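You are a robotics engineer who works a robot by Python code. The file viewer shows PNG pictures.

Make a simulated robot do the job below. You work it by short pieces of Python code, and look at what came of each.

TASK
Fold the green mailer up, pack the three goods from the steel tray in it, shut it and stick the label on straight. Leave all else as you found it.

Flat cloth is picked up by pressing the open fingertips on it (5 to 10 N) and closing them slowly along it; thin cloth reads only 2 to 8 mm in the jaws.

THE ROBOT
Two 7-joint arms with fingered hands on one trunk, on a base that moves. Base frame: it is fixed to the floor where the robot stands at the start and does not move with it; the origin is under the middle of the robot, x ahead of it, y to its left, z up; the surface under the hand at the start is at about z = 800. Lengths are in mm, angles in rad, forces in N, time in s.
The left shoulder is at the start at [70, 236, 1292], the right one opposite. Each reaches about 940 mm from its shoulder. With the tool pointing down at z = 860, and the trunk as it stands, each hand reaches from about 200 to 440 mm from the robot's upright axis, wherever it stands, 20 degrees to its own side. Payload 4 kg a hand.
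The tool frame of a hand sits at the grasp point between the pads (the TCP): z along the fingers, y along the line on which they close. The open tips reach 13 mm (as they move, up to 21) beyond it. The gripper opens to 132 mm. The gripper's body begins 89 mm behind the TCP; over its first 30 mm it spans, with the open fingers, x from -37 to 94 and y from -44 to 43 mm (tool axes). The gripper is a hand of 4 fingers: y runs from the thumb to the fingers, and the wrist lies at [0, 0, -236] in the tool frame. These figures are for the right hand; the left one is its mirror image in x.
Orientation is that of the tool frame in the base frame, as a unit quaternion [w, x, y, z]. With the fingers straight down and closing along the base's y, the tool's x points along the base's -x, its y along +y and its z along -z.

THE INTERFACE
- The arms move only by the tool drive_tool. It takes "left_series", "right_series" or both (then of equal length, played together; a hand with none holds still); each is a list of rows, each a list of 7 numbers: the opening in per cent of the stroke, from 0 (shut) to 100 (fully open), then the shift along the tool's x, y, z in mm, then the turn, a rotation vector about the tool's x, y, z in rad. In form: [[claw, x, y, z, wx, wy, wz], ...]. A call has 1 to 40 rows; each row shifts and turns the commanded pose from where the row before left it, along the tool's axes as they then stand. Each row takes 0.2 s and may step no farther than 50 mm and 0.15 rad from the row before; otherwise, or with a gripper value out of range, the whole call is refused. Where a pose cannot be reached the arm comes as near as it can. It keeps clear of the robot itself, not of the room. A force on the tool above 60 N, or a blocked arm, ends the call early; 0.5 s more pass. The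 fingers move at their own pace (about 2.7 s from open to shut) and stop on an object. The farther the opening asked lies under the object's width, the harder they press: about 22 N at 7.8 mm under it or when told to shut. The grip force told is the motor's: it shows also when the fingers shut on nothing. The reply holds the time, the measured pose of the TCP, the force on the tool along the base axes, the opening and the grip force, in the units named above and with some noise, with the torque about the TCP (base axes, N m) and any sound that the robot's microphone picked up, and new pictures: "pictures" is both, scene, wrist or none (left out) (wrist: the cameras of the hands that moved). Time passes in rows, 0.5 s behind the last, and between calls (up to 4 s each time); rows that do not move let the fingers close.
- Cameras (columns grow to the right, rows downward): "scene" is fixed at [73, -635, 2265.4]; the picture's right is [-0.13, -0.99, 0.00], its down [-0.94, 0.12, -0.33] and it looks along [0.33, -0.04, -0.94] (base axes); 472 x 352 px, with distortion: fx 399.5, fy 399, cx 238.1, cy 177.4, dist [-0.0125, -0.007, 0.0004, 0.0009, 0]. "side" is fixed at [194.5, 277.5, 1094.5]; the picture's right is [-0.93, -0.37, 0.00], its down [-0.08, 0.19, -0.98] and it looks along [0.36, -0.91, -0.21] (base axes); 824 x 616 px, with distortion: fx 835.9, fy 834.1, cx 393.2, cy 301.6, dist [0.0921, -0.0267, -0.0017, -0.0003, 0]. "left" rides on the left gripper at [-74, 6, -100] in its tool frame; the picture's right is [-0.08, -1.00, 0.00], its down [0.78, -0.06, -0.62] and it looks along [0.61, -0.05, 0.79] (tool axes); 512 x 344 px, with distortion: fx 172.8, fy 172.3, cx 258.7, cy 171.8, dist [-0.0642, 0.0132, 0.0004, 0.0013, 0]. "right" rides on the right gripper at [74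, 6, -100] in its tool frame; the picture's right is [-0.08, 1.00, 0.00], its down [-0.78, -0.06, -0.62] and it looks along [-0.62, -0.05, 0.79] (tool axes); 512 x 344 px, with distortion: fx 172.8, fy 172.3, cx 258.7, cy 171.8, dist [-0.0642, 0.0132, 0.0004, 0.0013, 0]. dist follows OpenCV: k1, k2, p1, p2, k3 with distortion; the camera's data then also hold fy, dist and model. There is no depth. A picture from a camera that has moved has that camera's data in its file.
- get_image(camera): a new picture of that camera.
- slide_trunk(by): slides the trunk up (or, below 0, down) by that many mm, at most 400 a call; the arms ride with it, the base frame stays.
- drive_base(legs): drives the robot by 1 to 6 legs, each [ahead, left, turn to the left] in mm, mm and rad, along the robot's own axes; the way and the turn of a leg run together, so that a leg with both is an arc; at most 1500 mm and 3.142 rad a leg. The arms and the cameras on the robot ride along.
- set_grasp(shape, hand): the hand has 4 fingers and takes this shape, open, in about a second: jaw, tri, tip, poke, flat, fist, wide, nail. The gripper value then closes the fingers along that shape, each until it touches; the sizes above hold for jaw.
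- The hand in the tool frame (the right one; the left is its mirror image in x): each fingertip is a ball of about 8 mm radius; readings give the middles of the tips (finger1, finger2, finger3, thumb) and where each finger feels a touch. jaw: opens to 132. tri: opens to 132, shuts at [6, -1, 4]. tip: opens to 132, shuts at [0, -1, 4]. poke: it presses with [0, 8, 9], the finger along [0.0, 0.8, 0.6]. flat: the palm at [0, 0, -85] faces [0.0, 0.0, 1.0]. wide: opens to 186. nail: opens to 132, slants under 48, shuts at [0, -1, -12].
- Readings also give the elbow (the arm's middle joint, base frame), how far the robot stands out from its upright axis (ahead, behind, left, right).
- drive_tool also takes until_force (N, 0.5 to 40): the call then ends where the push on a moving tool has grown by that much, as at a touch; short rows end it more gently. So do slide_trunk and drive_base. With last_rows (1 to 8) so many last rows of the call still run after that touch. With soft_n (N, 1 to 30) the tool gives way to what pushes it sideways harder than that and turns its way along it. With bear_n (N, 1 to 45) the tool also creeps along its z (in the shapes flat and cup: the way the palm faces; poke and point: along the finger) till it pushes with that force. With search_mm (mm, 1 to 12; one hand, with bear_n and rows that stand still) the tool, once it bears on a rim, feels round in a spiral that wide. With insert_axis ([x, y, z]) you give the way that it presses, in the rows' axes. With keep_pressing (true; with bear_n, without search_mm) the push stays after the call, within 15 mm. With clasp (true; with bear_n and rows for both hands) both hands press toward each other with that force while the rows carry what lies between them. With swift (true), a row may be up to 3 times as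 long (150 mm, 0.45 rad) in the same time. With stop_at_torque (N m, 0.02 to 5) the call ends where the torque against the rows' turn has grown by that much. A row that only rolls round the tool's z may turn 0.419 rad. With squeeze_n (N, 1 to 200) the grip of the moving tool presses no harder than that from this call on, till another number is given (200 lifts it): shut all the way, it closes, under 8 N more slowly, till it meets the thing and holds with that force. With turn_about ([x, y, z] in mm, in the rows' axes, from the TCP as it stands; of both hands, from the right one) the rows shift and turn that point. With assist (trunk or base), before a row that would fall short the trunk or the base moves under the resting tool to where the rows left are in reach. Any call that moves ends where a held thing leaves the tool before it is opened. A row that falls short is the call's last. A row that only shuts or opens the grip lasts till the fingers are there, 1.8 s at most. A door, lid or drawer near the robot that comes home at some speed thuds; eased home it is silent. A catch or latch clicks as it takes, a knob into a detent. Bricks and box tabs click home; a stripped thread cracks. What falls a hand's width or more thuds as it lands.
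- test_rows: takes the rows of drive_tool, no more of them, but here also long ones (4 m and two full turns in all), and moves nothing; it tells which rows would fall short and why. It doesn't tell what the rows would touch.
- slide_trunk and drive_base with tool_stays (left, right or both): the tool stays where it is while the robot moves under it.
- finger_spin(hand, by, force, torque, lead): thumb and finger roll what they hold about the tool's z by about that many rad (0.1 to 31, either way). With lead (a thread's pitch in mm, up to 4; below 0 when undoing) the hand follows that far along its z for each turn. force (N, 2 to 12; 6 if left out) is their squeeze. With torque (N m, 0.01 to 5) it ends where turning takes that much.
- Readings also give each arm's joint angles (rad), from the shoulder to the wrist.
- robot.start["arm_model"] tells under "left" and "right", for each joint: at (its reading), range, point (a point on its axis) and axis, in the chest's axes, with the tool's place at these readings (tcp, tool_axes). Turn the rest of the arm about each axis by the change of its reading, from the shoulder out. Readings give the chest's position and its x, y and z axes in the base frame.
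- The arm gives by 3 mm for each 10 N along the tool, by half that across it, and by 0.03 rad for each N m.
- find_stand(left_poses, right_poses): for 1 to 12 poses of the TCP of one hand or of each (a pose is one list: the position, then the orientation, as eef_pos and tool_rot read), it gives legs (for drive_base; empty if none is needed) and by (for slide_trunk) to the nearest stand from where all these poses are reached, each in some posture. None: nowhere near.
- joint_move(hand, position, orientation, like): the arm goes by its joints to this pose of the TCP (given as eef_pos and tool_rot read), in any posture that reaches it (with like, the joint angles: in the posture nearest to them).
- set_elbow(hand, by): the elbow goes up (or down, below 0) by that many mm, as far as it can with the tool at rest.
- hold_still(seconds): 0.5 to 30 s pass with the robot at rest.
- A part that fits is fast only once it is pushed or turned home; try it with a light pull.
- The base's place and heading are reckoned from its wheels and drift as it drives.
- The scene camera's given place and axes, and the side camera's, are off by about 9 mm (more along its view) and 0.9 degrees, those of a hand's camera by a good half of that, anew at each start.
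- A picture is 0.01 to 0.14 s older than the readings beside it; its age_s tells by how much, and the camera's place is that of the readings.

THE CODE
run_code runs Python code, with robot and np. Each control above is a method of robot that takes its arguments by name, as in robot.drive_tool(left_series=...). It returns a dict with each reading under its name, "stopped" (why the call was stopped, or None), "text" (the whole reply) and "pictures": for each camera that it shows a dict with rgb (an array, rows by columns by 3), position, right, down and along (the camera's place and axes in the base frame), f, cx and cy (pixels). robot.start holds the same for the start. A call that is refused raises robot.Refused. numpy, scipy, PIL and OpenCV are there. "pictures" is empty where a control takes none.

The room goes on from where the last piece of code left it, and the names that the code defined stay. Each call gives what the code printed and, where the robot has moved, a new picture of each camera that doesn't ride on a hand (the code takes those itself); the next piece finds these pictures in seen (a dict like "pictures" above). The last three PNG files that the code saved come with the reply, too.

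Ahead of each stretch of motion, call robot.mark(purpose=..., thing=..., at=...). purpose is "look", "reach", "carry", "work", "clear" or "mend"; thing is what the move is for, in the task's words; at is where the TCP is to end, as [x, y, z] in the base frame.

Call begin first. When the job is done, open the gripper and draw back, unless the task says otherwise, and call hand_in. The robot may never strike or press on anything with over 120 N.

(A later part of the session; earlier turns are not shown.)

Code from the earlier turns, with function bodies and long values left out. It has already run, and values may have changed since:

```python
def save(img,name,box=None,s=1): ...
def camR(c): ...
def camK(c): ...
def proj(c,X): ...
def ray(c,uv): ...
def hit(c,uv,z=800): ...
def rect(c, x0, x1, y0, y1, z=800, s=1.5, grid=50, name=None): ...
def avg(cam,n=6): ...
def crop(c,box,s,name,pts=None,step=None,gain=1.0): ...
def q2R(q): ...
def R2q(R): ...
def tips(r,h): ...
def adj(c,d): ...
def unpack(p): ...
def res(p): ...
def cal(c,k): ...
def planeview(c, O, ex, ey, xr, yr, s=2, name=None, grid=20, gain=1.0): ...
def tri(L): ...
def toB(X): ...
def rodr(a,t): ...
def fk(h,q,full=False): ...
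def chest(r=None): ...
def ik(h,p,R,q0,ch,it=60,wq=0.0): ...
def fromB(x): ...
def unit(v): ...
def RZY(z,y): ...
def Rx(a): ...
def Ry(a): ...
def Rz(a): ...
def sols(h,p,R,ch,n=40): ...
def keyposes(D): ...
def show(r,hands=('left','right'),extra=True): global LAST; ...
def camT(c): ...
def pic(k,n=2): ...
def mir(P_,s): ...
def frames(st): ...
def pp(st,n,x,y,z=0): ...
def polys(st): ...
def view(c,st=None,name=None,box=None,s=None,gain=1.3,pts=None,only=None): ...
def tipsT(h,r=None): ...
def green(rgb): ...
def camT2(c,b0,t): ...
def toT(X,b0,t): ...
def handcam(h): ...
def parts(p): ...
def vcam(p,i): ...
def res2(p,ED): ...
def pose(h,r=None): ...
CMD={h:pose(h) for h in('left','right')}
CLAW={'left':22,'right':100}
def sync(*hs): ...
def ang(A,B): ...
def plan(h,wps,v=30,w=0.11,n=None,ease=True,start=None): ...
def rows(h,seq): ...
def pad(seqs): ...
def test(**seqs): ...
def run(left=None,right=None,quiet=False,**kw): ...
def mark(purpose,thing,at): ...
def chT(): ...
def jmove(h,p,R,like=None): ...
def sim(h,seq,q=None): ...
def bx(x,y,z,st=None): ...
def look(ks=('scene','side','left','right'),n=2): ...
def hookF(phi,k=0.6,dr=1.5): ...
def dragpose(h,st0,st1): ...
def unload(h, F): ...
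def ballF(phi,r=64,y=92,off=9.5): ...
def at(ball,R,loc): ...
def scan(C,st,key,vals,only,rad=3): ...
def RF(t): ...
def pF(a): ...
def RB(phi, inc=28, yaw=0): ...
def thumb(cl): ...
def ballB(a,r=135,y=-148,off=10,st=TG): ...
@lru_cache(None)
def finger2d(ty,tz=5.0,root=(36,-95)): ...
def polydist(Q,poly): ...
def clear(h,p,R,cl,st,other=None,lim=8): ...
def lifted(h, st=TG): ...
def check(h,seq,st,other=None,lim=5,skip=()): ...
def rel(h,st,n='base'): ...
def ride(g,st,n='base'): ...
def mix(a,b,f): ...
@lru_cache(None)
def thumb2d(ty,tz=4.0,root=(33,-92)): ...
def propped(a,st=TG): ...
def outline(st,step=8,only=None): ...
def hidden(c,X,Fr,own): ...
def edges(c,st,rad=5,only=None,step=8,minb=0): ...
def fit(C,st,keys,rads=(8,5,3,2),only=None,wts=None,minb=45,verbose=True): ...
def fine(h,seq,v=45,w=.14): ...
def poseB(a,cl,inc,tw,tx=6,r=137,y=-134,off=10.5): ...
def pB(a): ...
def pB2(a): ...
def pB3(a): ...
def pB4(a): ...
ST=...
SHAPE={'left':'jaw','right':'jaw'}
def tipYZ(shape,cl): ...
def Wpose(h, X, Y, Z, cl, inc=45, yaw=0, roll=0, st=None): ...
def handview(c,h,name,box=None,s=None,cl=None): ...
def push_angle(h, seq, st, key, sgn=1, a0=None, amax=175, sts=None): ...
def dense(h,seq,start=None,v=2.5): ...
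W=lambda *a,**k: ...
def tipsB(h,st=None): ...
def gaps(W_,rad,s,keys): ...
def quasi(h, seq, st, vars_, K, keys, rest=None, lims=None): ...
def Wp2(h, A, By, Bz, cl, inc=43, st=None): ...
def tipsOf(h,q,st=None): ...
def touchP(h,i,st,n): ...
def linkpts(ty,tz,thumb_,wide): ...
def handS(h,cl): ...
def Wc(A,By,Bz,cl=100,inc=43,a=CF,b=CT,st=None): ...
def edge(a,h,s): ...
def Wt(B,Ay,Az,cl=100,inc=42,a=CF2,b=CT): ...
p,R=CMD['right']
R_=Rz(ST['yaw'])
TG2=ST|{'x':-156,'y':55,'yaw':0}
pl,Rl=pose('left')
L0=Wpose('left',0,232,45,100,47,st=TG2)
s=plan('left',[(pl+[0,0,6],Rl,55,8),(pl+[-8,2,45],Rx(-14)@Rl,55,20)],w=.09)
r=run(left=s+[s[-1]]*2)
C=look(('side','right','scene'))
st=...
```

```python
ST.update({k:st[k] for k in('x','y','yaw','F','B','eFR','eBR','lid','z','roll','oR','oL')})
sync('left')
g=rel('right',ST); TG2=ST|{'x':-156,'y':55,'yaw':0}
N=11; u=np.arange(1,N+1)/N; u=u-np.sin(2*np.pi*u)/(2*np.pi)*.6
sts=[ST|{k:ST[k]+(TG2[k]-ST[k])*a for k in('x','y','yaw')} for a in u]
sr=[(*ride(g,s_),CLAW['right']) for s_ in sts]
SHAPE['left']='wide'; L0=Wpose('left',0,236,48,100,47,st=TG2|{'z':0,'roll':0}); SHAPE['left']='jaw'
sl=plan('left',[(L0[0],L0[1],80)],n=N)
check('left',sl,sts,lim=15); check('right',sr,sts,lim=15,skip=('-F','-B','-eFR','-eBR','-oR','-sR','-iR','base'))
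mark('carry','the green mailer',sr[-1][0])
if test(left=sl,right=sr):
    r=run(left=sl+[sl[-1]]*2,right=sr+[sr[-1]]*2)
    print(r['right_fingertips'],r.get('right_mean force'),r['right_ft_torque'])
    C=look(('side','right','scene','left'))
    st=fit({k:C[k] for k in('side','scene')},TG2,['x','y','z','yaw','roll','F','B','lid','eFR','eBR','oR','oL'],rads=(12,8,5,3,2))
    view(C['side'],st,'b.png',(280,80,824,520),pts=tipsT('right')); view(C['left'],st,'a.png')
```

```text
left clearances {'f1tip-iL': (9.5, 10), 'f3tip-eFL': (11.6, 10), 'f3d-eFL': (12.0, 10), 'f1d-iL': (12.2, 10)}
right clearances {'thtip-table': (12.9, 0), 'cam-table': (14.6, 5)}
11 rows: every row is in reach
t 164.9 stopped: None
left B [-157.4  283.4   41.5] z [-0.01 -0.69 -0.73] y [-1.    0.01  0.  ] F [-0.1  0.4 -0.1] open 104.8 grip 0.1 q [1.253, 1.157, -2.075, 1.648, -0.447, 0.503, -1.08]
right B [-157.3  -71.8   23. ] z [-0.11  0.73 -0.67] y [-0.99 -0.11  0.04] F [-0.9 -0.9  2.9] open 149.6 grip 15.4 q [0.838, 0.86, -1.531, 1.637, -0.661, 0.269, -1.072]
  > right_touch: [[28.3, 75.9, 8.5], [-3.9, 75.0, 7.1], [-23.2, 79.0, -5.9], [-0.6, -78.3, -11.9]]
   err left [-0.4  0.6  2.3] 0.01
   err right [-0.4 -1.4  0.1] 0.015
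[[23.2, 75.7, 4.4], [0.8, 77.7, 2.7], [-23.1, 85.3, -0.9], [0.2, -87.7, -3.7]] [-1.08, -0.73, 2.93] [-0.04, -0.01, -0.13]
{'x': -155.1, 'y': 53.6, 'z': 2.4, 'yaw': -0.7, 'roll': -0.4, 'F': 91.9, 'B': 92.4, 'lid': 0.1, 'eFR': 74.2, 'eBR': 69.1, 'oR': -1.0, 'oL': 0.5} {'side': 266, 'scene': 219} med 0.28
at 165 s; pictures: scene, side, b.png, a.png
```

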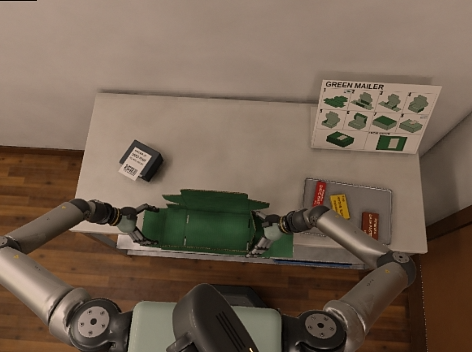

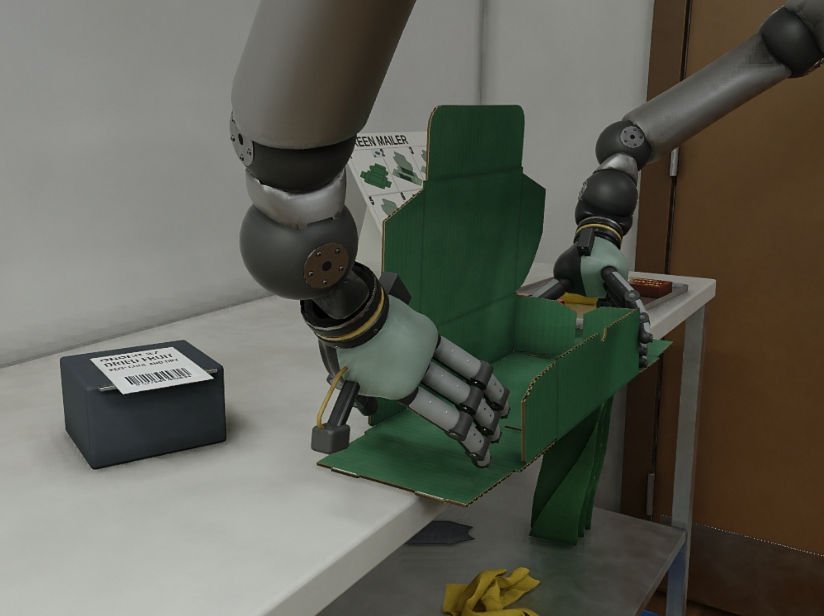

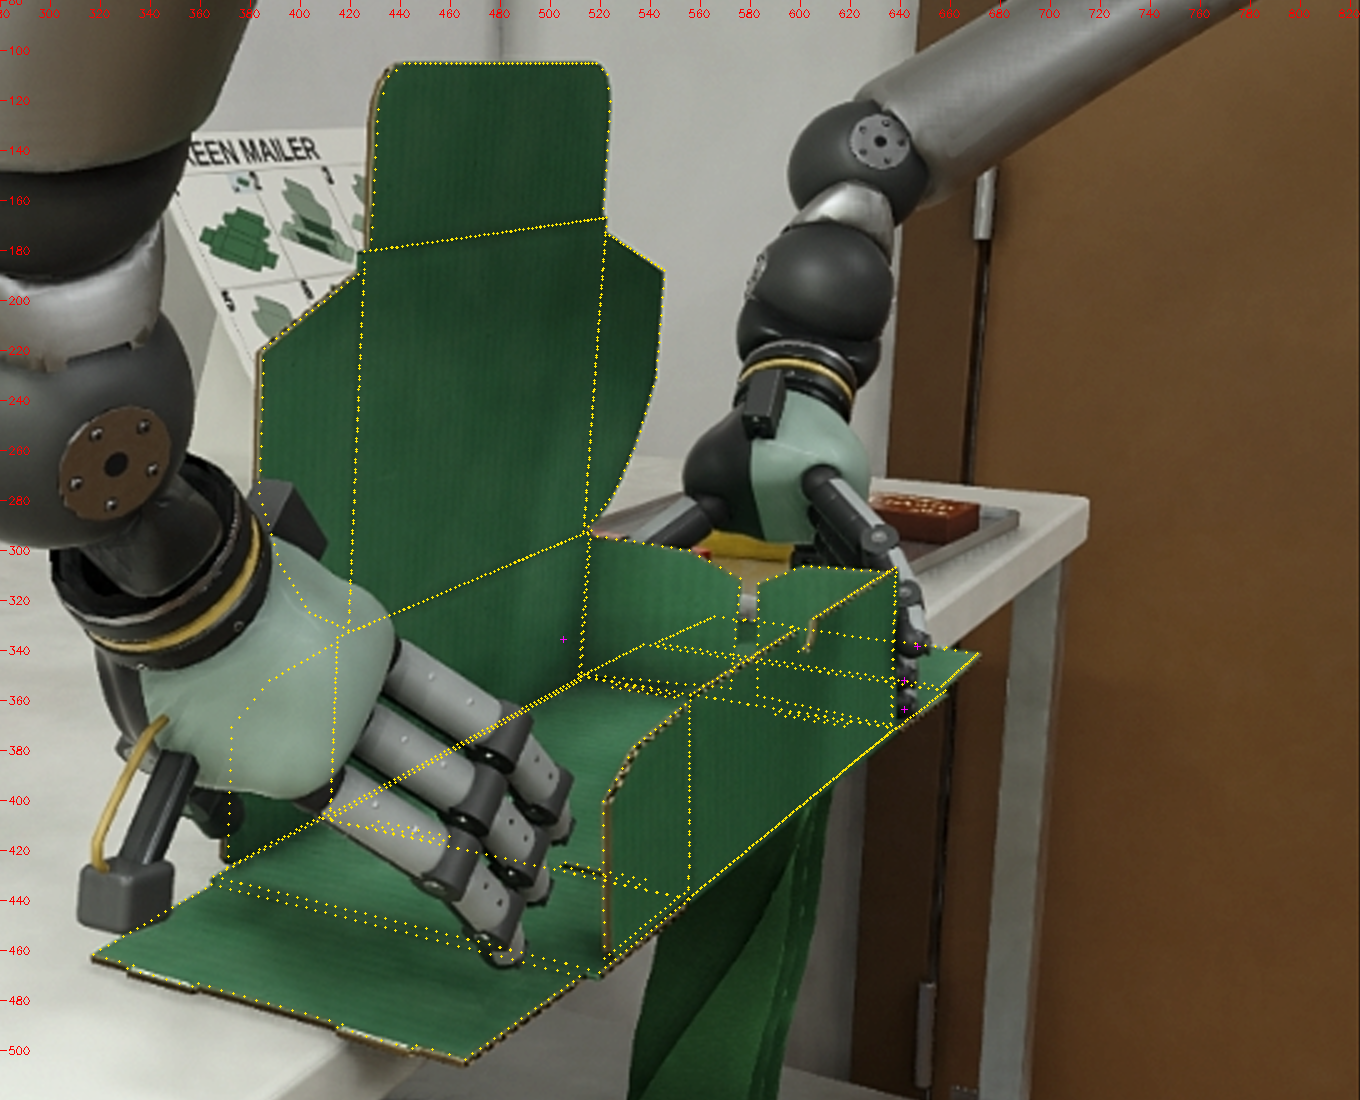

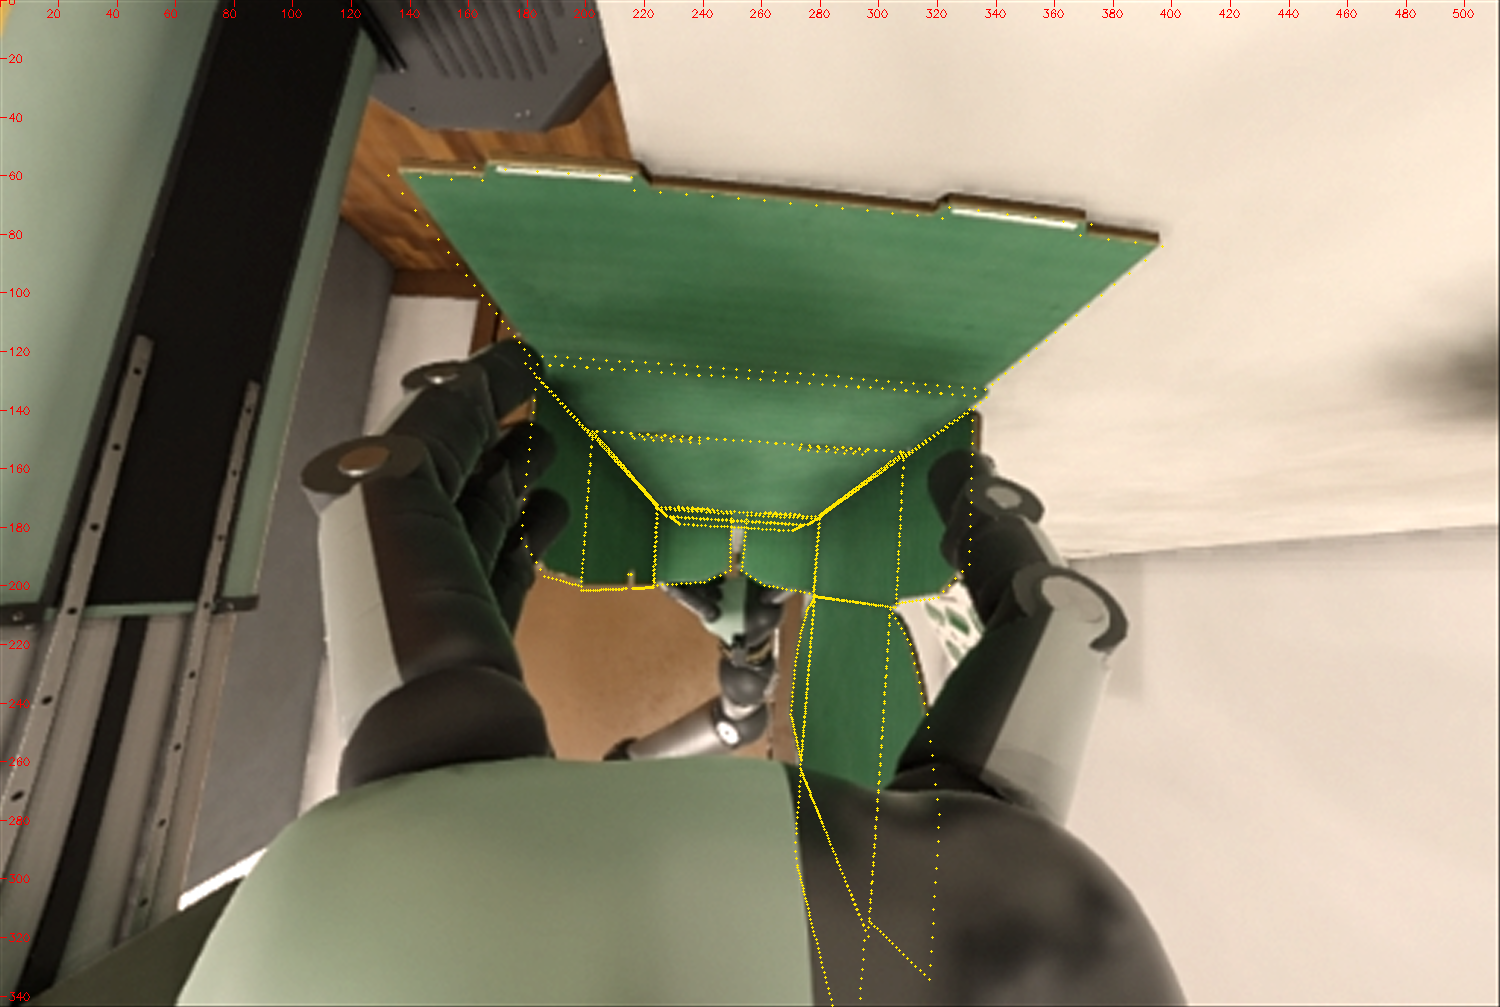

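```python
ST.update({k:st[k] for k in('x','y','yaw','F','B','eFR','eBR','lid','z','roll','oR','oL')})
r=robot.set_grasp(shape='wide',hand='left'); LAST=r; CLAW['left']=100; SHAPE['left']='wide'
WL=lambda X,Y,Z,cl,yaw,inc=46:Wpose('left',X,Y,Z,cl,inc,yaw)
EL=[WL(0,202,32,100,-4)+(12,),WL(0,190,31,86,-4)+(4,),WL(0,182,32,72,-4)+(2,),WL(0,174,34,54,-4)+(1.2,)]
for q in EL: print(tipsOf('left',q))
s=plan('left',EL,w=.05); print(len(s))
a=push_angle('left',dense('left',s),ST,'eFL'); b=push_angle('left',dense('left',s),ST,'eBL'); print(a[::6],b[::6])
check('left',s,ST,lim=8,skip=('eFL','eBL'))
mark('work','the left ears of the green mailer',WL(0,75,40,66,-6)[0])
if test(left=s):
    r=run(left=s+[s[-1]]*4,until_force=8)
    print(r['left_fingertips'],r.get('left_touch'),r['right_wrist_force'])
    C=look(('side','scene','left'))
    st=fit(C,ST|{'eFL':35,'eBL':35},['x','y','z','yaw','roll','F','B','lid','eFL','eBL','oL'],rads=(12,8,5,3,2))
    view(C['side'],st,'b.png',(280,80,824,520),pts=tipsT('left')); view(C['left'],st,'a.png',pts=tipsT('left')); print(tipsB('left',st))
```

```text
{'f1tip': [-101.0, 225.0, 16.0], 'f2tip': [-102.0, 209.0, 32.0], 'f3tip': [-103.0, 192.0, 48.0], 'thtip': [101.0, 197.0, 34.0], 'cam': [0.0, 304.0, 63.0]}
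{'f1tip': [-88.0, 212.0, 15.0], 'f2tip': [-89.0, 196.0, 31.0], 'f3tip': [-90.0, 179.0, 47.0], 'thtip': [88.0, 185.0, 32.0], 'cam': [1.0, 298.0, 69.0]}
{'f1tip': [-75.0, 204.0, 16.0], 'f2tip': [-76.0, 187.0, 32.0], 'f3tip': [-77.0, 170.0, 48.0], 'thtip': [75.0, 177.0, 32.0], 'cam': [1.0, 294.0, 74.0]}
{'f1tip': [-58.0, 194.0, 18.0], 'f2tip': [-59.0, 178.0, 34.0], 'f3tip': [-60.0, 161.0, 50.0], 'thtip': [58.0, 170.0, 34.0], 'cam': [1.0, 287.0, 77.0]}
18
[(0, ''), (0, ''), (0, ''), (0, ''), (4, ''), (7, ''), (14, ('f3tip', [-127.0, 168.0, -9.0])), (23, ('f3tip', [-129.0, 165.0, -10.0]))] [(0, ''), (0, ''), (0, ''), (0, ''), (5, ('thd', [125.0, 198.0, -11.0])), (10, ('thd', [126.0, 193.0, -12.0])), (16, ('thtip', [112.0, 175.0, -11.0])), (23, ('thtip', [114.0, 173.0, -11.0]))]
left clearances {'f1tip-sL': (7.0, 9), 'f1tip-iL': (7.3, 9), 'f1tip-oL': (7.3, 10)}
18 rows: every row is in reach
t 171.4 stopped: None
left B [-154.6  228.5   40.8] z [-0.06 -0.69 -0.72] y [-1.    0.09  0.  ] F [-0.4  0.5 -0. ] open 105.7 grip 13.6 q [1.265, 1.052, -2.089, 1.669, -0.435, 0.464, -1.051]
  > left_touch: [-, -, [24.8, 52.9, 8.2], [3.0, -58.5, 9.3]]
  > right_touch: [[27.3, 76.2, 8.0], [-4.6, 74.7, 7.2], [-23.6, 78.8, -6.3], [-0.8, -78.6, -12.1]]
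   err left [-0.9 -2.5  2.3] 0.003
[[-23.1, 48.9, 6.0], [0.4, 52.8, 7.4], [22.8, 59.3, 6.9], [-0.2, -66.3, 6.1]] [None, None, [24.8, 52.9, 8.2], [3.0, -58.5, 9.3]] [-0.5, -1.2, 2.6]
{'x': -155.1, 'y': 53.4, 'z': 2.4, 'yaw': -0.7, 'roll': -0.4, 'F': 92.0, 'B': 92.1, 'lid': 0.4, 'eFL': 170.5, 'eBL': 27.9, 'oL': 0.4} {'side': 245, 'scene': 243, 'left': 143} med 0.29
[[-49.6 190.9  19.3]
 [-54.7 173.3  34.5]
 [-62.4 157.9  50.3]
 [ 64.1 165.9  34.9]]
at 172 s; pictures: scene, side, b.png, a.png
```

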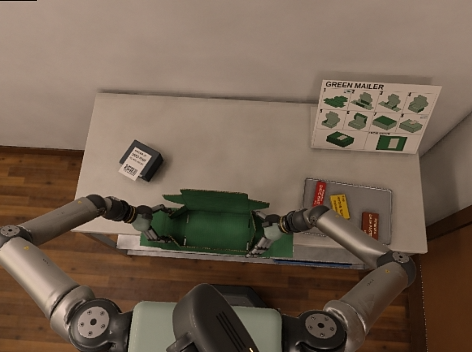

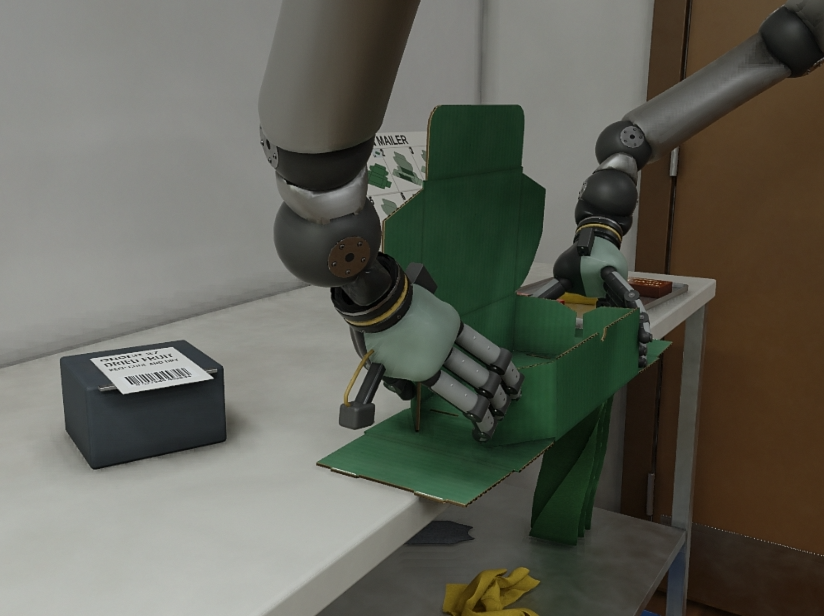

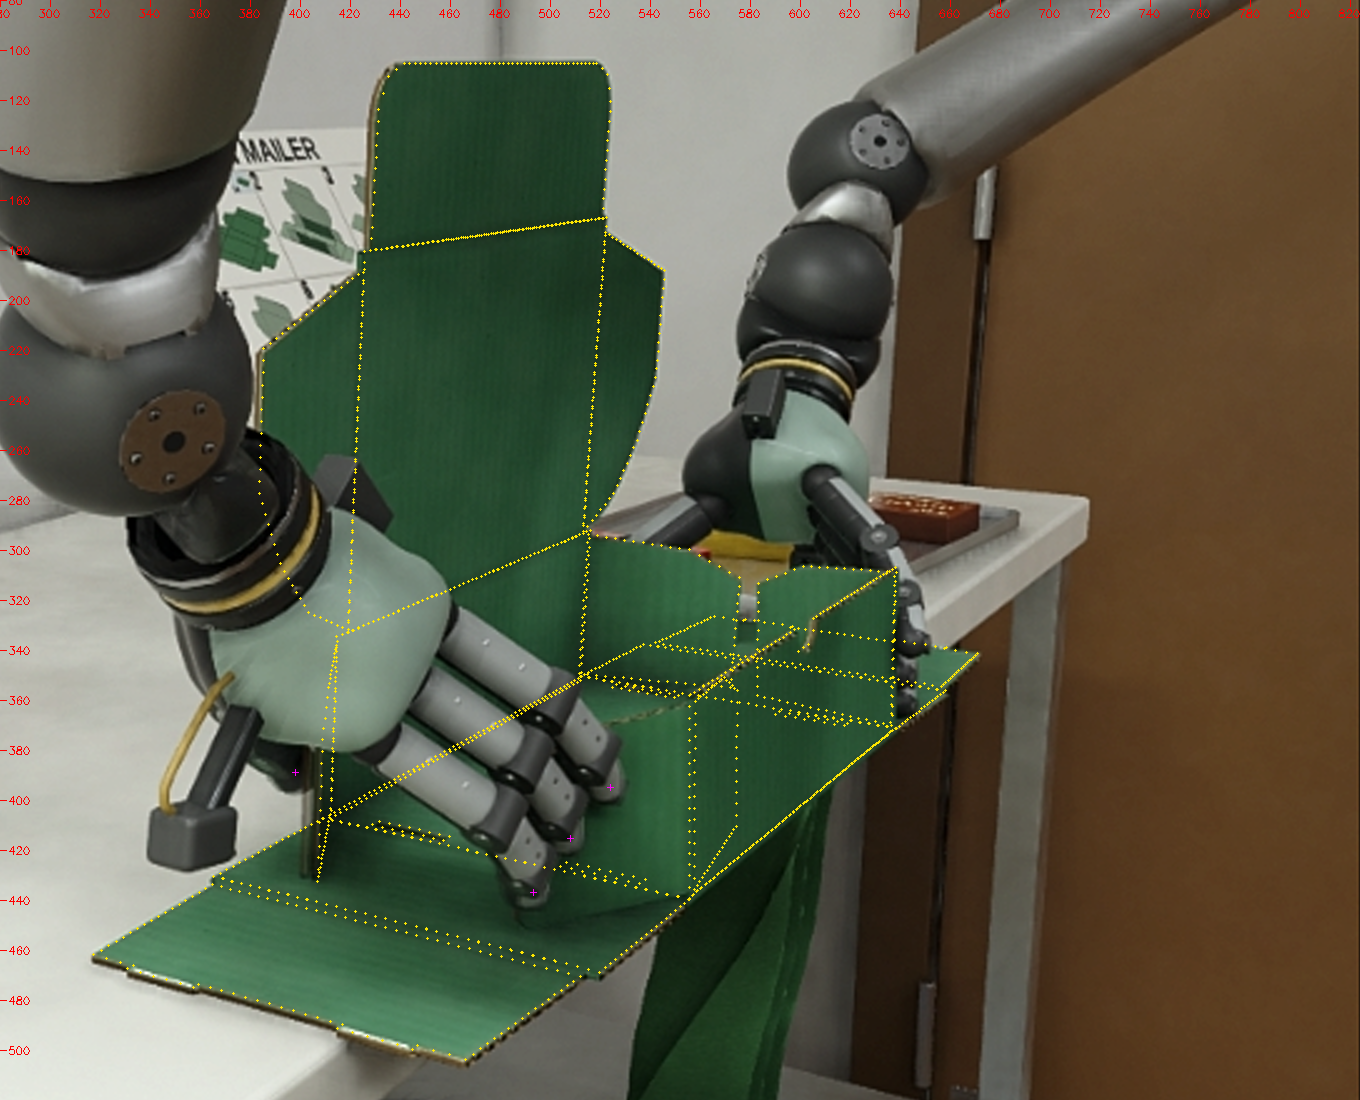

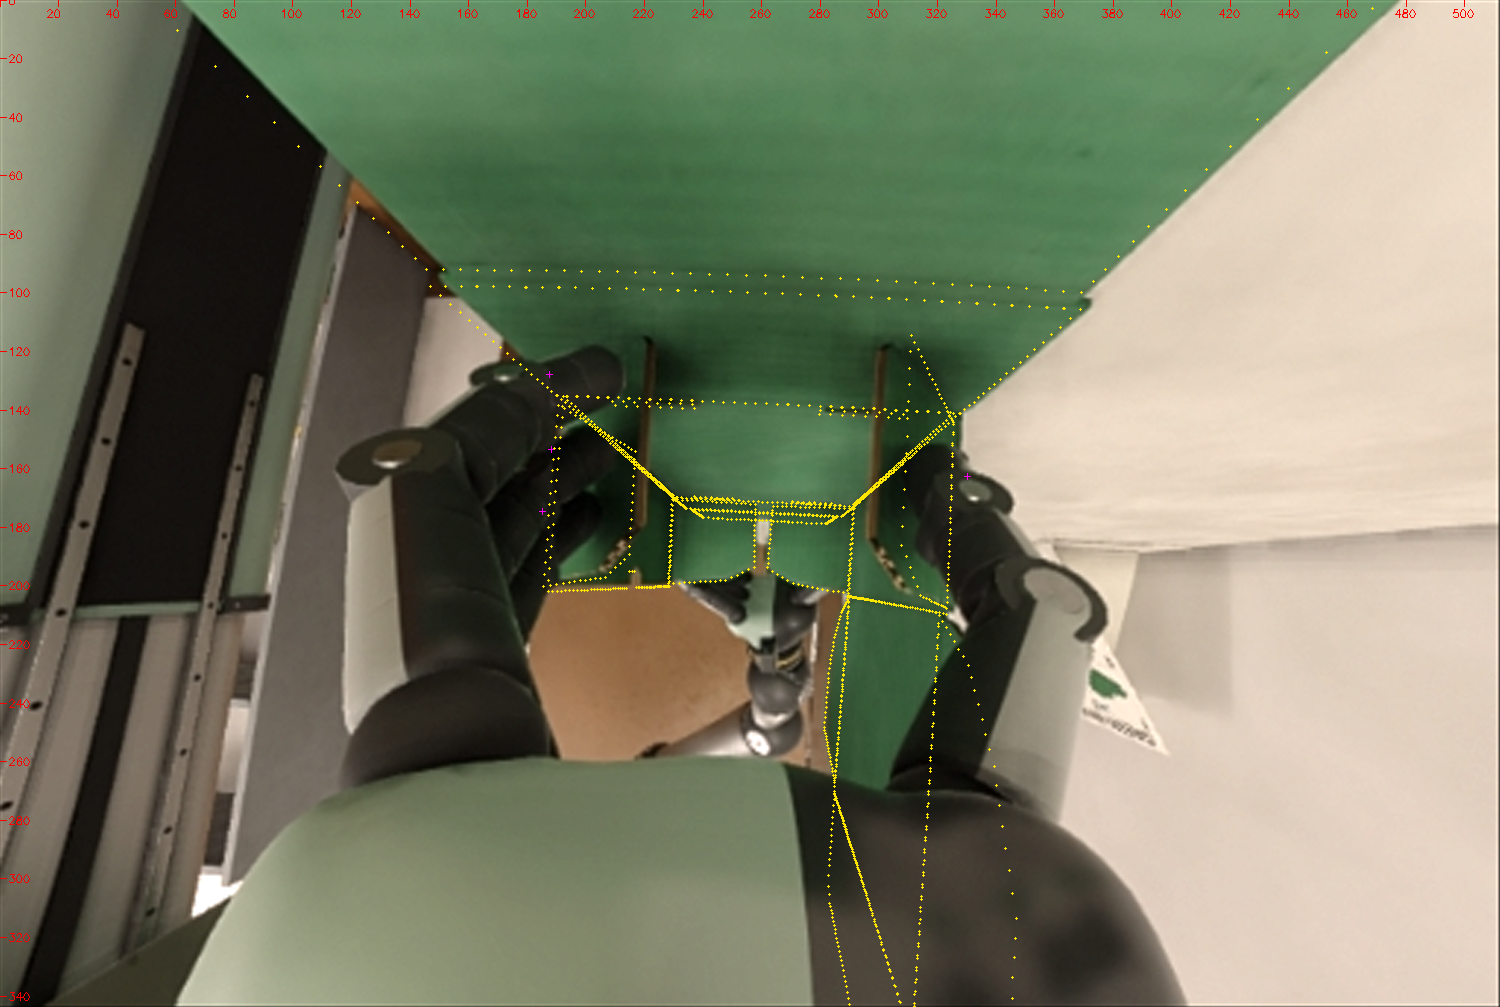

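```python
ST.update({k:st[k] for k in('x','y','yaw','F','B','lid')}); ST.update(eFL=38,eBL=38)
for inc in(46,56):
  EL=[WL(0,160,35,44,-6,inc)+(4,),WL(0,125,36,44,-7,inc)+(7,),WL(0,95,36,50,-6,inc)+(6,),WL(0,74,36,60,-5,inc)+(4,),WL(0,70,36,65,-4,inc)+(2,)]
  D=dense('left',EL); a=push_angle('left',D,ST,'eFL',amax=180); b=push_angle('left',D,ST,'eBL',amax=180)
  for i in list(range(0,len(D),7))+[len(D)-1]: print(i,a[i],b[i])
  check('left',D,ST,lim=8,skip=('eFL','eBL')); print(tipsOf('left',EL[-1]))
  print(sim('left',EL).round(2))
```

```text
Traceback (most recent call last):
  File "code82", line 4, in <module>
    D=dense('left',EL); a=push_angle('left',D,ST,'eFL',amax=180); b=push_angle('left',D,ST,'eBL',amax=180)
  File "code63", line 14, in dense
    for p1,R1,c1 in seq:
        ^^^^^^^^
ValueError: too many values to unpack (expected 3)
at 172 s; pictures: none, as the robot has not moved
```

```python
for inc in(46,56):
  EL=[WL(0,160,35,44,-6,inc)+(4,),WL(0,125,36,44,-7,inc)+(7,),WL(0,95,36,50,-6,inc)+(6,),WL(0,74,36,60,-5,inc)+(4,),WL(0,70,36,65,-4,inc)+(2,)]
  E3=[e[:3] for e in EL]
  D=dense('left',E3); a=push_angle('left',D,ST,'eFL',amax=180); b=push_angle('left',D,ST,'eBL',amax=180)
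  for i in list(range(0,len(D),7))+[len(D)-1]: print(i,a[i],b[i])
  check('left',D,ST,lim=8,skip=('eFL','eBL')); print(tipsOf('left',EL[-1]))
  print(sim('left',E3).round(2))
```

```text
0 (38, '') (38, '')
7 (61, ('f3tip', [-131.0, 153.0, -10.0])) (56, ('thtip', [116.0, 160.0, -11.0]))
14 (91, ('f3tip', [-132.0, 144.0, -10.0])) (81, ('thtip', [117.0, 149.0, -11.0]))
21 (127, ('f3tip', [-132.0, 143.0, -10.0])) (115, ('thtip', [117.0, 146.0, -11.0]))
28 (178, ('f3d', [-146.0, 129.0, -12.0])) (146, ('thtip', [117.0, 148.0, -11.0]))
35 (180, '') (180, '')
42 (180, '') (180, '')
45 (180, '') (180, '')
left clearances {'f3d-F': (-8.6, 45), 'f2d-F': (-6.9, 45), 'f3m-F': (-6.7, 45), 'f1d-F': (-5.2, 45), 'f2m-F': (-5.0, 45), 'f1m-F': (-3.3, 45), 'thd-B': (-2.9, 45), 'thm-B': (-2.8, 45), 'f3tip-F': (-2.8, 45), 'thm-lid': (-2.6, 41), 'thm-dL': (-2.3, 40), 'thtip-B': (-1.2, 45), 'f2tip-F': (-1.1, 45), 'f1tip-F': (0.6, 45)}
{'f1tip': [-68.0, 91.0, 20.0], 'f2tip': [-69.0, 74.0, 36.0], 'f3tip': [-70.0, 58.0, 52.0], 'thtip': [68.0, 66.0, 36.0], 'cam': [1.0, 183.0, 79.0]}
[[ 1.27  1.01 -2.09  1.65 -0.45  0.46 -1.05  0.    0.  ]
 [ 1.26  0.95 -2.07  1.68 -0.44  0.41 -1.01  0.01  0.  ]
 [ 1.24  0.92 -2.05  1.71 -0.42  0.34 -0.95  0.    0.  ]
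 [ 1.22  0.89 -2.03  1.73 -0.4   0.29 -0.91  0.    0.  ]
 [ 1.21  0.89 -2.03  1.74 -0.39  0.27 -0.89  0.    0.  ]]
0 (38, '') (38, '')
7 (55, ('f3tip', [-128.0, 155.0, -10.0])) (49, ('thtip', [116.0, 165.0, -11.0]))
14 (81, ('f3tip', [-128.0, 146.0, -10.0])) (69, ('thtip', [116.0, 153.0, -11.0]))
21 (118, ('f3tip', [-129.0, 142.0, -10.0])) (101, ('thtip', [117.0, 146.0, -11.0]))
28 (172, ('f3d', [-144.0, 128.0, -12.0])) (134, ('thtip', [117.0, 146.0, -11.0]))
35 (180, '') (177, ('thm', [155.0, 122.0, -12.0]))
42 (180, '') (180, '')
48 (180, '') (180, '')
left clearances {'f3d-F': (-9.0, 48), 'f2d-F': (-7.2, 48), 'f3m-F': (-7.1, 48), 'f1d-F': (-5.4, 48), 'f2m-F': (-5.3, 48), 'f1m-F': (-3.6, 48), 'f3tip-F': (-2.9, 48), 'thd-B': (-2.8, 48), 'thm-B': (-2.6, 48), 'thm-lid': (-2.3, 44), 'thm-dL': (-1.7, 39), 'thtip-B': (-1.2, 48), 'f2tip-F': (-1.1, 48), 'f1tip-F': (0.7, 48)}
{'f1tip': [-68.0, 94.0, 23.0], 'f2tip': [-69.0, 75.0, 36.0], 'f3tip': [-71.0, 55.0, 48.0], 'thtip': [68.0, 66.0, 36.0], 'cam': [0.0, 174.0, 98.0]}
[[ 1.34  0.99 -2.1   1.76 -0.55  0.25 -0.98  0.    0.  ]
 [ 1.33  0.93 -2.08  1.78 -0.55  0.2  -0.93  0.01  0.  ]
 [ 1.31  0.88 -2.06  1.8  -0.54  0.14 -0.87  0.    0.  ]
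 [ 1.3   0.84 -2.05  1.81 -0.53  0.1  -0.82  0.    0.  ]
 [ 1.29  0.84 -2.04  1.82 -0.52  0.08 -0.8   0.04  0.  ]]
at 172 s; pictures: none, as the robot has not moved
```

```python
for inc,Z,X in((46,32,0),(56,28,0),(62,26,0)):
 for cl in(30,38,46):
  E3=[WL(X,158,35,cl,-6,46),WL(X,120,34,cl,-7,(46+inc)/2),WL(X,85,Z,cl,-3,inc),WL(X,50,Z,cl,0,inc)]
  D=dense('left',E3,v=3); a=push_angle('left',D,ST,'eFL',amax=180); b=push_angle('left',D,ST,'eBL',amax=180)
  print('inc',inc,'cl',cl)
  for i in range(len(D)//2,len(D),4): print('   Y',tipsOf('left',D[i])['thtip'][1],a[i],b[i])
  check('left',D,ST,lim=6,skip=('eFL','eBL'))
```

```text
inc 46 cl 30
   Y 116.0 (120, ('f3tip', [-130.0, 158.0, -9.0])) (109, ('thtip', [115.0, 159.0, -11.0]))
   Y 105.0 (140, ('f3d', [-141.0, 143.0, -12.0])) (122, ('thtip', [115.0, 162.0, -10.0]))
   Y 94.0 (155, ('f3d', [-141.0, 151.0, -12.0])) (133, ('thtip', [114.0, 166.0, -10.0]))
   Y 83.0 (162, ('f3d', [-140.0, 162.0, -12.0])) (144, ('thd', [126.0, 157.0, -12.0]))
   Y 72.0 (166, ('f3d', [-140.0, 173.0, -12.0])) (158, ('thm', [148.0, 138.0, -12.0]))
   Y 61.0 (169, ('f3d', [-140.0, 185.0, -12.0])) (165, ('thm', [148.0, 147.0, -12.0]))
   Y 50.0 (170, '') (168, '')
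left clearances {'thm-B': (5.8, 34)}
inc 46 cl 38
   Y 110.0 (138, ('f3d', [-142.0, 134.0, -12.0])) (122, ('thtip', [115.0, 153.0, -11.0]))
   Y 99.0 (160, ('f3d', [-142.0, 141.0, -12.0])) (136, ('thtip', [114.0, 157.0, -11.0]))
   Y 88.0 (167, ('f3d', [-141.0, 152.0, -12.0])) (147, ('thd', [127.0, 148.0, -12.0]))
   Y 78.0 (171, ('f3d', [-140.0, 164.0, -12.0])) (161, ('thm', [149.0, 131.0, -12.0]))
   Y 67.0 (173, '') (169, ('thm', [149.0, 139.0, -12.0]))
   Y 56.0 (174, '') (172, ('thm', [149.0, 149.0, -12.0]))
left clearances {'thm-B': (2.8, 31), 'thm-lid': (4.8, 34), 'thm-dL': (5.2, 34)}
inc 46 cl 46
   Y 106.0 (166, ('f3d', [-143.0, 127.0, -12.0])) (136, ('thtip', [114.0, 147.0, -11.0]))
   Y 96.0 (175, ('f3d', [-142.0, 138.0, -12.0])) (148, ('thtip', [114.0, 153.0, -11.0]))
   Y 85.0 (177, '') (159, ('thd', [127.0, 146.0, -12.0]))
   Y 75.0 (178, '') (173, ('thm', [150.0, 129.0, -12.0]))
   Y 64.0 (179, '') (175, '')
   Y 53.0 (179, '') (176, '')
left clearances {'thm-B': (0.7, 29), 'f3d-F': (1.7, 20), 'f3m-F': (2.2, 37), 'f2d-F': (2.4, 41), 'thm-lid': (2.4, 33), 'f2m-F': (2.8, 41), 'thm-dL': (2.8, 33), 'f1d-F': (2.9, 42), 'f1m-F': (3.3, 42), 'thp-B': (5.5, 31)}
inc 56 cl 30
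   Y 116.0 (122, ('f3d', [-132.0, 153.0, -10.0])) (109, ('thtip', [115.0, 159.0, -11.0]))
   Y 105.0 (145, ('f3d', [-139.0, 145.0, -12.0])) (122, ('thtip', [113.0, 162.0, -10.0]))
   Y 94.0 (158, ('f3d', [-137.0, 154.0, -12.0])) (135, ('thd', [126.0, 152.0, -12.0]))
   Y 83.0 (164, ('f3d', [-134.0, 166.0, -12.0])) (153, ('thm', [150.0, 136.0, -12.0]))
   Y 72.0 (167, ('f3d', [-134.0, 178.0, -12.0])) (163, ('thm', [150.0, 144.0, -12.0]))
   Y 61.0 (169, '') (168, ('thm', [150.0, 153.0, -12.0]))
   Y 50.0 (170, '') (170, '')
left clearances {'thm-B': (5.7, 32)}
inc 56 cl 38
   Y 110.0 (146, ('f3d', [-141.0, 134.0, -12.0])) (122, ('thtip', [114.0, 153.0, -10.0]))
   Y 99.0 (163, ('f3d', [-139.0, 144.0, -12.0])) (136, ('thtip', [112.0, 157.0, -11.0]))
   Y 88.0 (169, ('f3d', [-136.0, 156.0, -12.0])) (153, ('thm', [151.0, 128.0, -12.0]))
   Y 78.0 (172, '') (168, ('thm', [151.0, 136.0, -12.0]))
   Y 67.0 (174, ('f3d', [-135.0, 180.0, -12.0])) (172, ('thm', [151.0, 146.0, -12.0]))
   Y 56.0 (175, '') (173, '')
left clearances {'thm-B': (2.7, 29), 'thm-lid': (4.1, 31), 'thm-dL': (4.4, 31)}
inc 56 cl 46
   Y 106.0 (171, ('f3d', [-141.0, 129.0, -12.0])) (136, ('thtip', [113.0, 147.0, -11.0]))
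   Y 96.0 (177, ('f3d', [-139.0, 142.0, -12.0])) (150, ('thd', [127.0, 140.0, -12.0]))
   Y 85.0 (178, '') (172, ('thm', [152.0, 126.0, -12.0]))
   Y 75.0 (179, ('f3d', [-136.0, 169.0, -12.0])) (176, ('thm', [152.0, 136.0, -12.0]))
   Y 64.0 (179, '') (176, '')
   Y 53.0 (179, '') (177, '')
left clearances {'thm-B': (0.5, 27), 'f3d-F': (1.5, 19), 'thm-lid': (1.7, 30), 'thm-dL': (2.0, 30), 'f3m-F': (2.2, 22), 'f2d-F': (2.5, 40), 'f2m-F': (2.8, 42), 'f1d-F': (2.9, 42), 'f1m-F': (3.3, 42), 'thp-dL': (5.3, 27), 'thp-B': (5.5, 28), 'thp-lid': (5.8, 31)}
inc 62 cl 30
   Y 113.0 (131, ('f3d', [-140.0, 141.0, -12.0])) (112, ('thtip', [115.0, 160.0, -11.0]))
   Y 103.0 (150, ('f3d', [-137.0, 147.0, -12.0])) (124, ('thtip', [112.0, 162.0, -10.0]))
   Y 93.0 (160, ('f3d', [-134.0, 157.0, -12.0])) (140, ('thm', [152.0, 132.0, -12.0]))
   Y 83.0 (165, ('f3d', [-131.0, 168.0, -12.0])) (159, ('thm', [150.0, 139.0, -12.0]))
   Y 72.0 (168, ('f3d', [-131.0, 180.0, -12.0])) (166, ('thm', [150.0, 147.0, -12.0]))
   Y 61.0 (170, ('f3m', [-137.0, 189.0, -12.0])) (169, '')
   Y 50.0 (171, '') (171, '')
left clearances {'thm-B': (5.7, 32)}
inc 62 cl 38
   Y 108.0 (154, ('f3d', [-139.0, 137.0, -12.0])) (125, ('thtip', [113.0, 154.0, -11.0]))
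   Y 98.0 (166, ('f3d', [-137.0, 147.0, -12.0])) (139, ('thd', [127.0, 145.0, -12.0]))
   Y 88.0 (170, ('f3d', [-134.0, 159.0, -12.0])) (162, ('thm', [152.0, 131.0, -12.0]))
   Y 78.0 (173, ('f3d', [-132.0, 171.0, -12.0])) (170, ('thm', [152.0, 140.0, -12.0]))
   Y 67.0 (174, '') (173, ('thm', [152.0, 150.0, -12.0]))
   Y 56.0 (175, '') (174, '')
left clearances {'thm-B': (2.7, 28), 'thm-lid': (3.6, 31), 'thm-dL': (3.9, 31)}
inc 62 cl 46
   Y 104.0 (175, ('f3d', [-140.0, 133.0, -12.0])) (139, ('thtip', [112.0, 148.0, -11.0]))
   Y 95.0 (177, '') (157, ('thm', [154.0, 122.0, -12.0]))
   Y 85.0 (178, '') (175, ('thm', [153.0, 130.0, -12.0]))
   Y 74.0 (179, '') (176, '')
   Y 64.0 (179, '') (177, '')
   Y 53.0 (179, '') (177, '')
left clearances {'thm-B': (0.5, 26), 'f3d-F': (1.3, 18), 'thm-lid': (1.3, 29), 'thm-dL': (1.5, 29), 'f3m-F': (2.0, 24), 'f2d-F': (2.5, 42), 'f2m-F': (2.8, 43), 'f1d-F': (2.9, 43), 'f1m-F': (3.2, 43), 'thp-dL': (4.9, 24), 'thp-lid': (5.7, 30), 'thp-B': (5.8, 27)}
at 172 s; pictures: none, as the robot has not moved
```

```python
EL=[WL(0,160,35,32,-7,46)+(3,),WL(1,122,34,32,-8,48)+(7,),WL(1.5,90,32,32,-5,50)+(7,),WL(1.5,64,31,32,-1,51)+(6,)]
D=dense('left',[e[:3] for e in EL],v=3); a=push_angle('left',D,ST,'eFL',amax=180); b=push_angle('left',D,ST,'eBL',amax=180); print(a[-1],b[-1]); check('left',D,ST,lim=7,skip=('eFL','eBL'))
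s=plan('left',EL,w=.05); print(len(s))
r=run(left=s+[s[-1]]*2,until_force=9)
print(r['left_fingertips'],r.get('left_touch'),r['right_wrist_force'])
C=look(('side','scene','left'))
st=fit(C,ST|{'eFL':165,'eBL':165},['x','y','z','yaw','roll','F','B','lid','oL'],rads=(8,5,3,2))
view(C['side'],st,'b.png',(280,80,824,520),pts=tipsT('left')); view(C['left'],st,'a.png',pts=tipsT('left'),gain=2); print(tipsB('left',st))
```

```text
(169, ('f3d', [-138.0, 185.0, -12.0])) (170, ('thm', [150.0, 146.0, -12.0]))
left clearances {'thm-B': (2.7, 33), 'thm-lid': (4.2, 36), 'thm-dL': (4.5, 36), 'thp-B': (6.6, 34), 'thp-dL': (7.0, 34)}
23
t 174.9 stopped: stopped in row 11 (left hand): the force on the tool changed by as much as was asked; the commanded pose now lies on the row's line, as far along as the tool got
left B [-153.1  199.9   42.5] z [-0.1  -0.68 -0.73] y [-0.99  0.15  0.  ] F [0.8 0.1 0.2] open 57.3 grip 1.8 q [1.274, 0.99, -2.073, 1.679, -0.469, 0.433, -1.045]
  > right_touch: [[28.6, 77.4, 8.3], [-4.3, 73.4, 8.6], [-23.2, 78.5, -5.0], [-0.5, -78.9, -10.4]]
  > stopped in row 11 (left hand): the force on the tool changed by as much as was asked; the commanded pose now lies on the row's line, as far along as the tool got
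   err left [ 0.6 79.5  6. ] 0.14
[[-23.2, 36.4, 5.5], [0.4, 36.8, 4.6], [22.7, 39.4, 5.2], [-0.6, -37.0, 2.7]] None [0.0, 0.4, 0.1]
{'x': -155.8, 'y': 51.6, 'z': 2.7, 'yaw': -0.5, 'roll': 0.3, 'F': 91.7, 'B': 91.7, 'lid': 0.4, 'oL': -0.7} {'side': 248, 'scene': 230, 'left': 133} med 0.28
[[-32.9 166.4  19.2]
 [-35.6 150.1  36.1]
 [-40.4 134.1  51.1]
 [ 37.8 142.   36.8]]
at 175 s; pictures: scene, side, b.png, a.png
```

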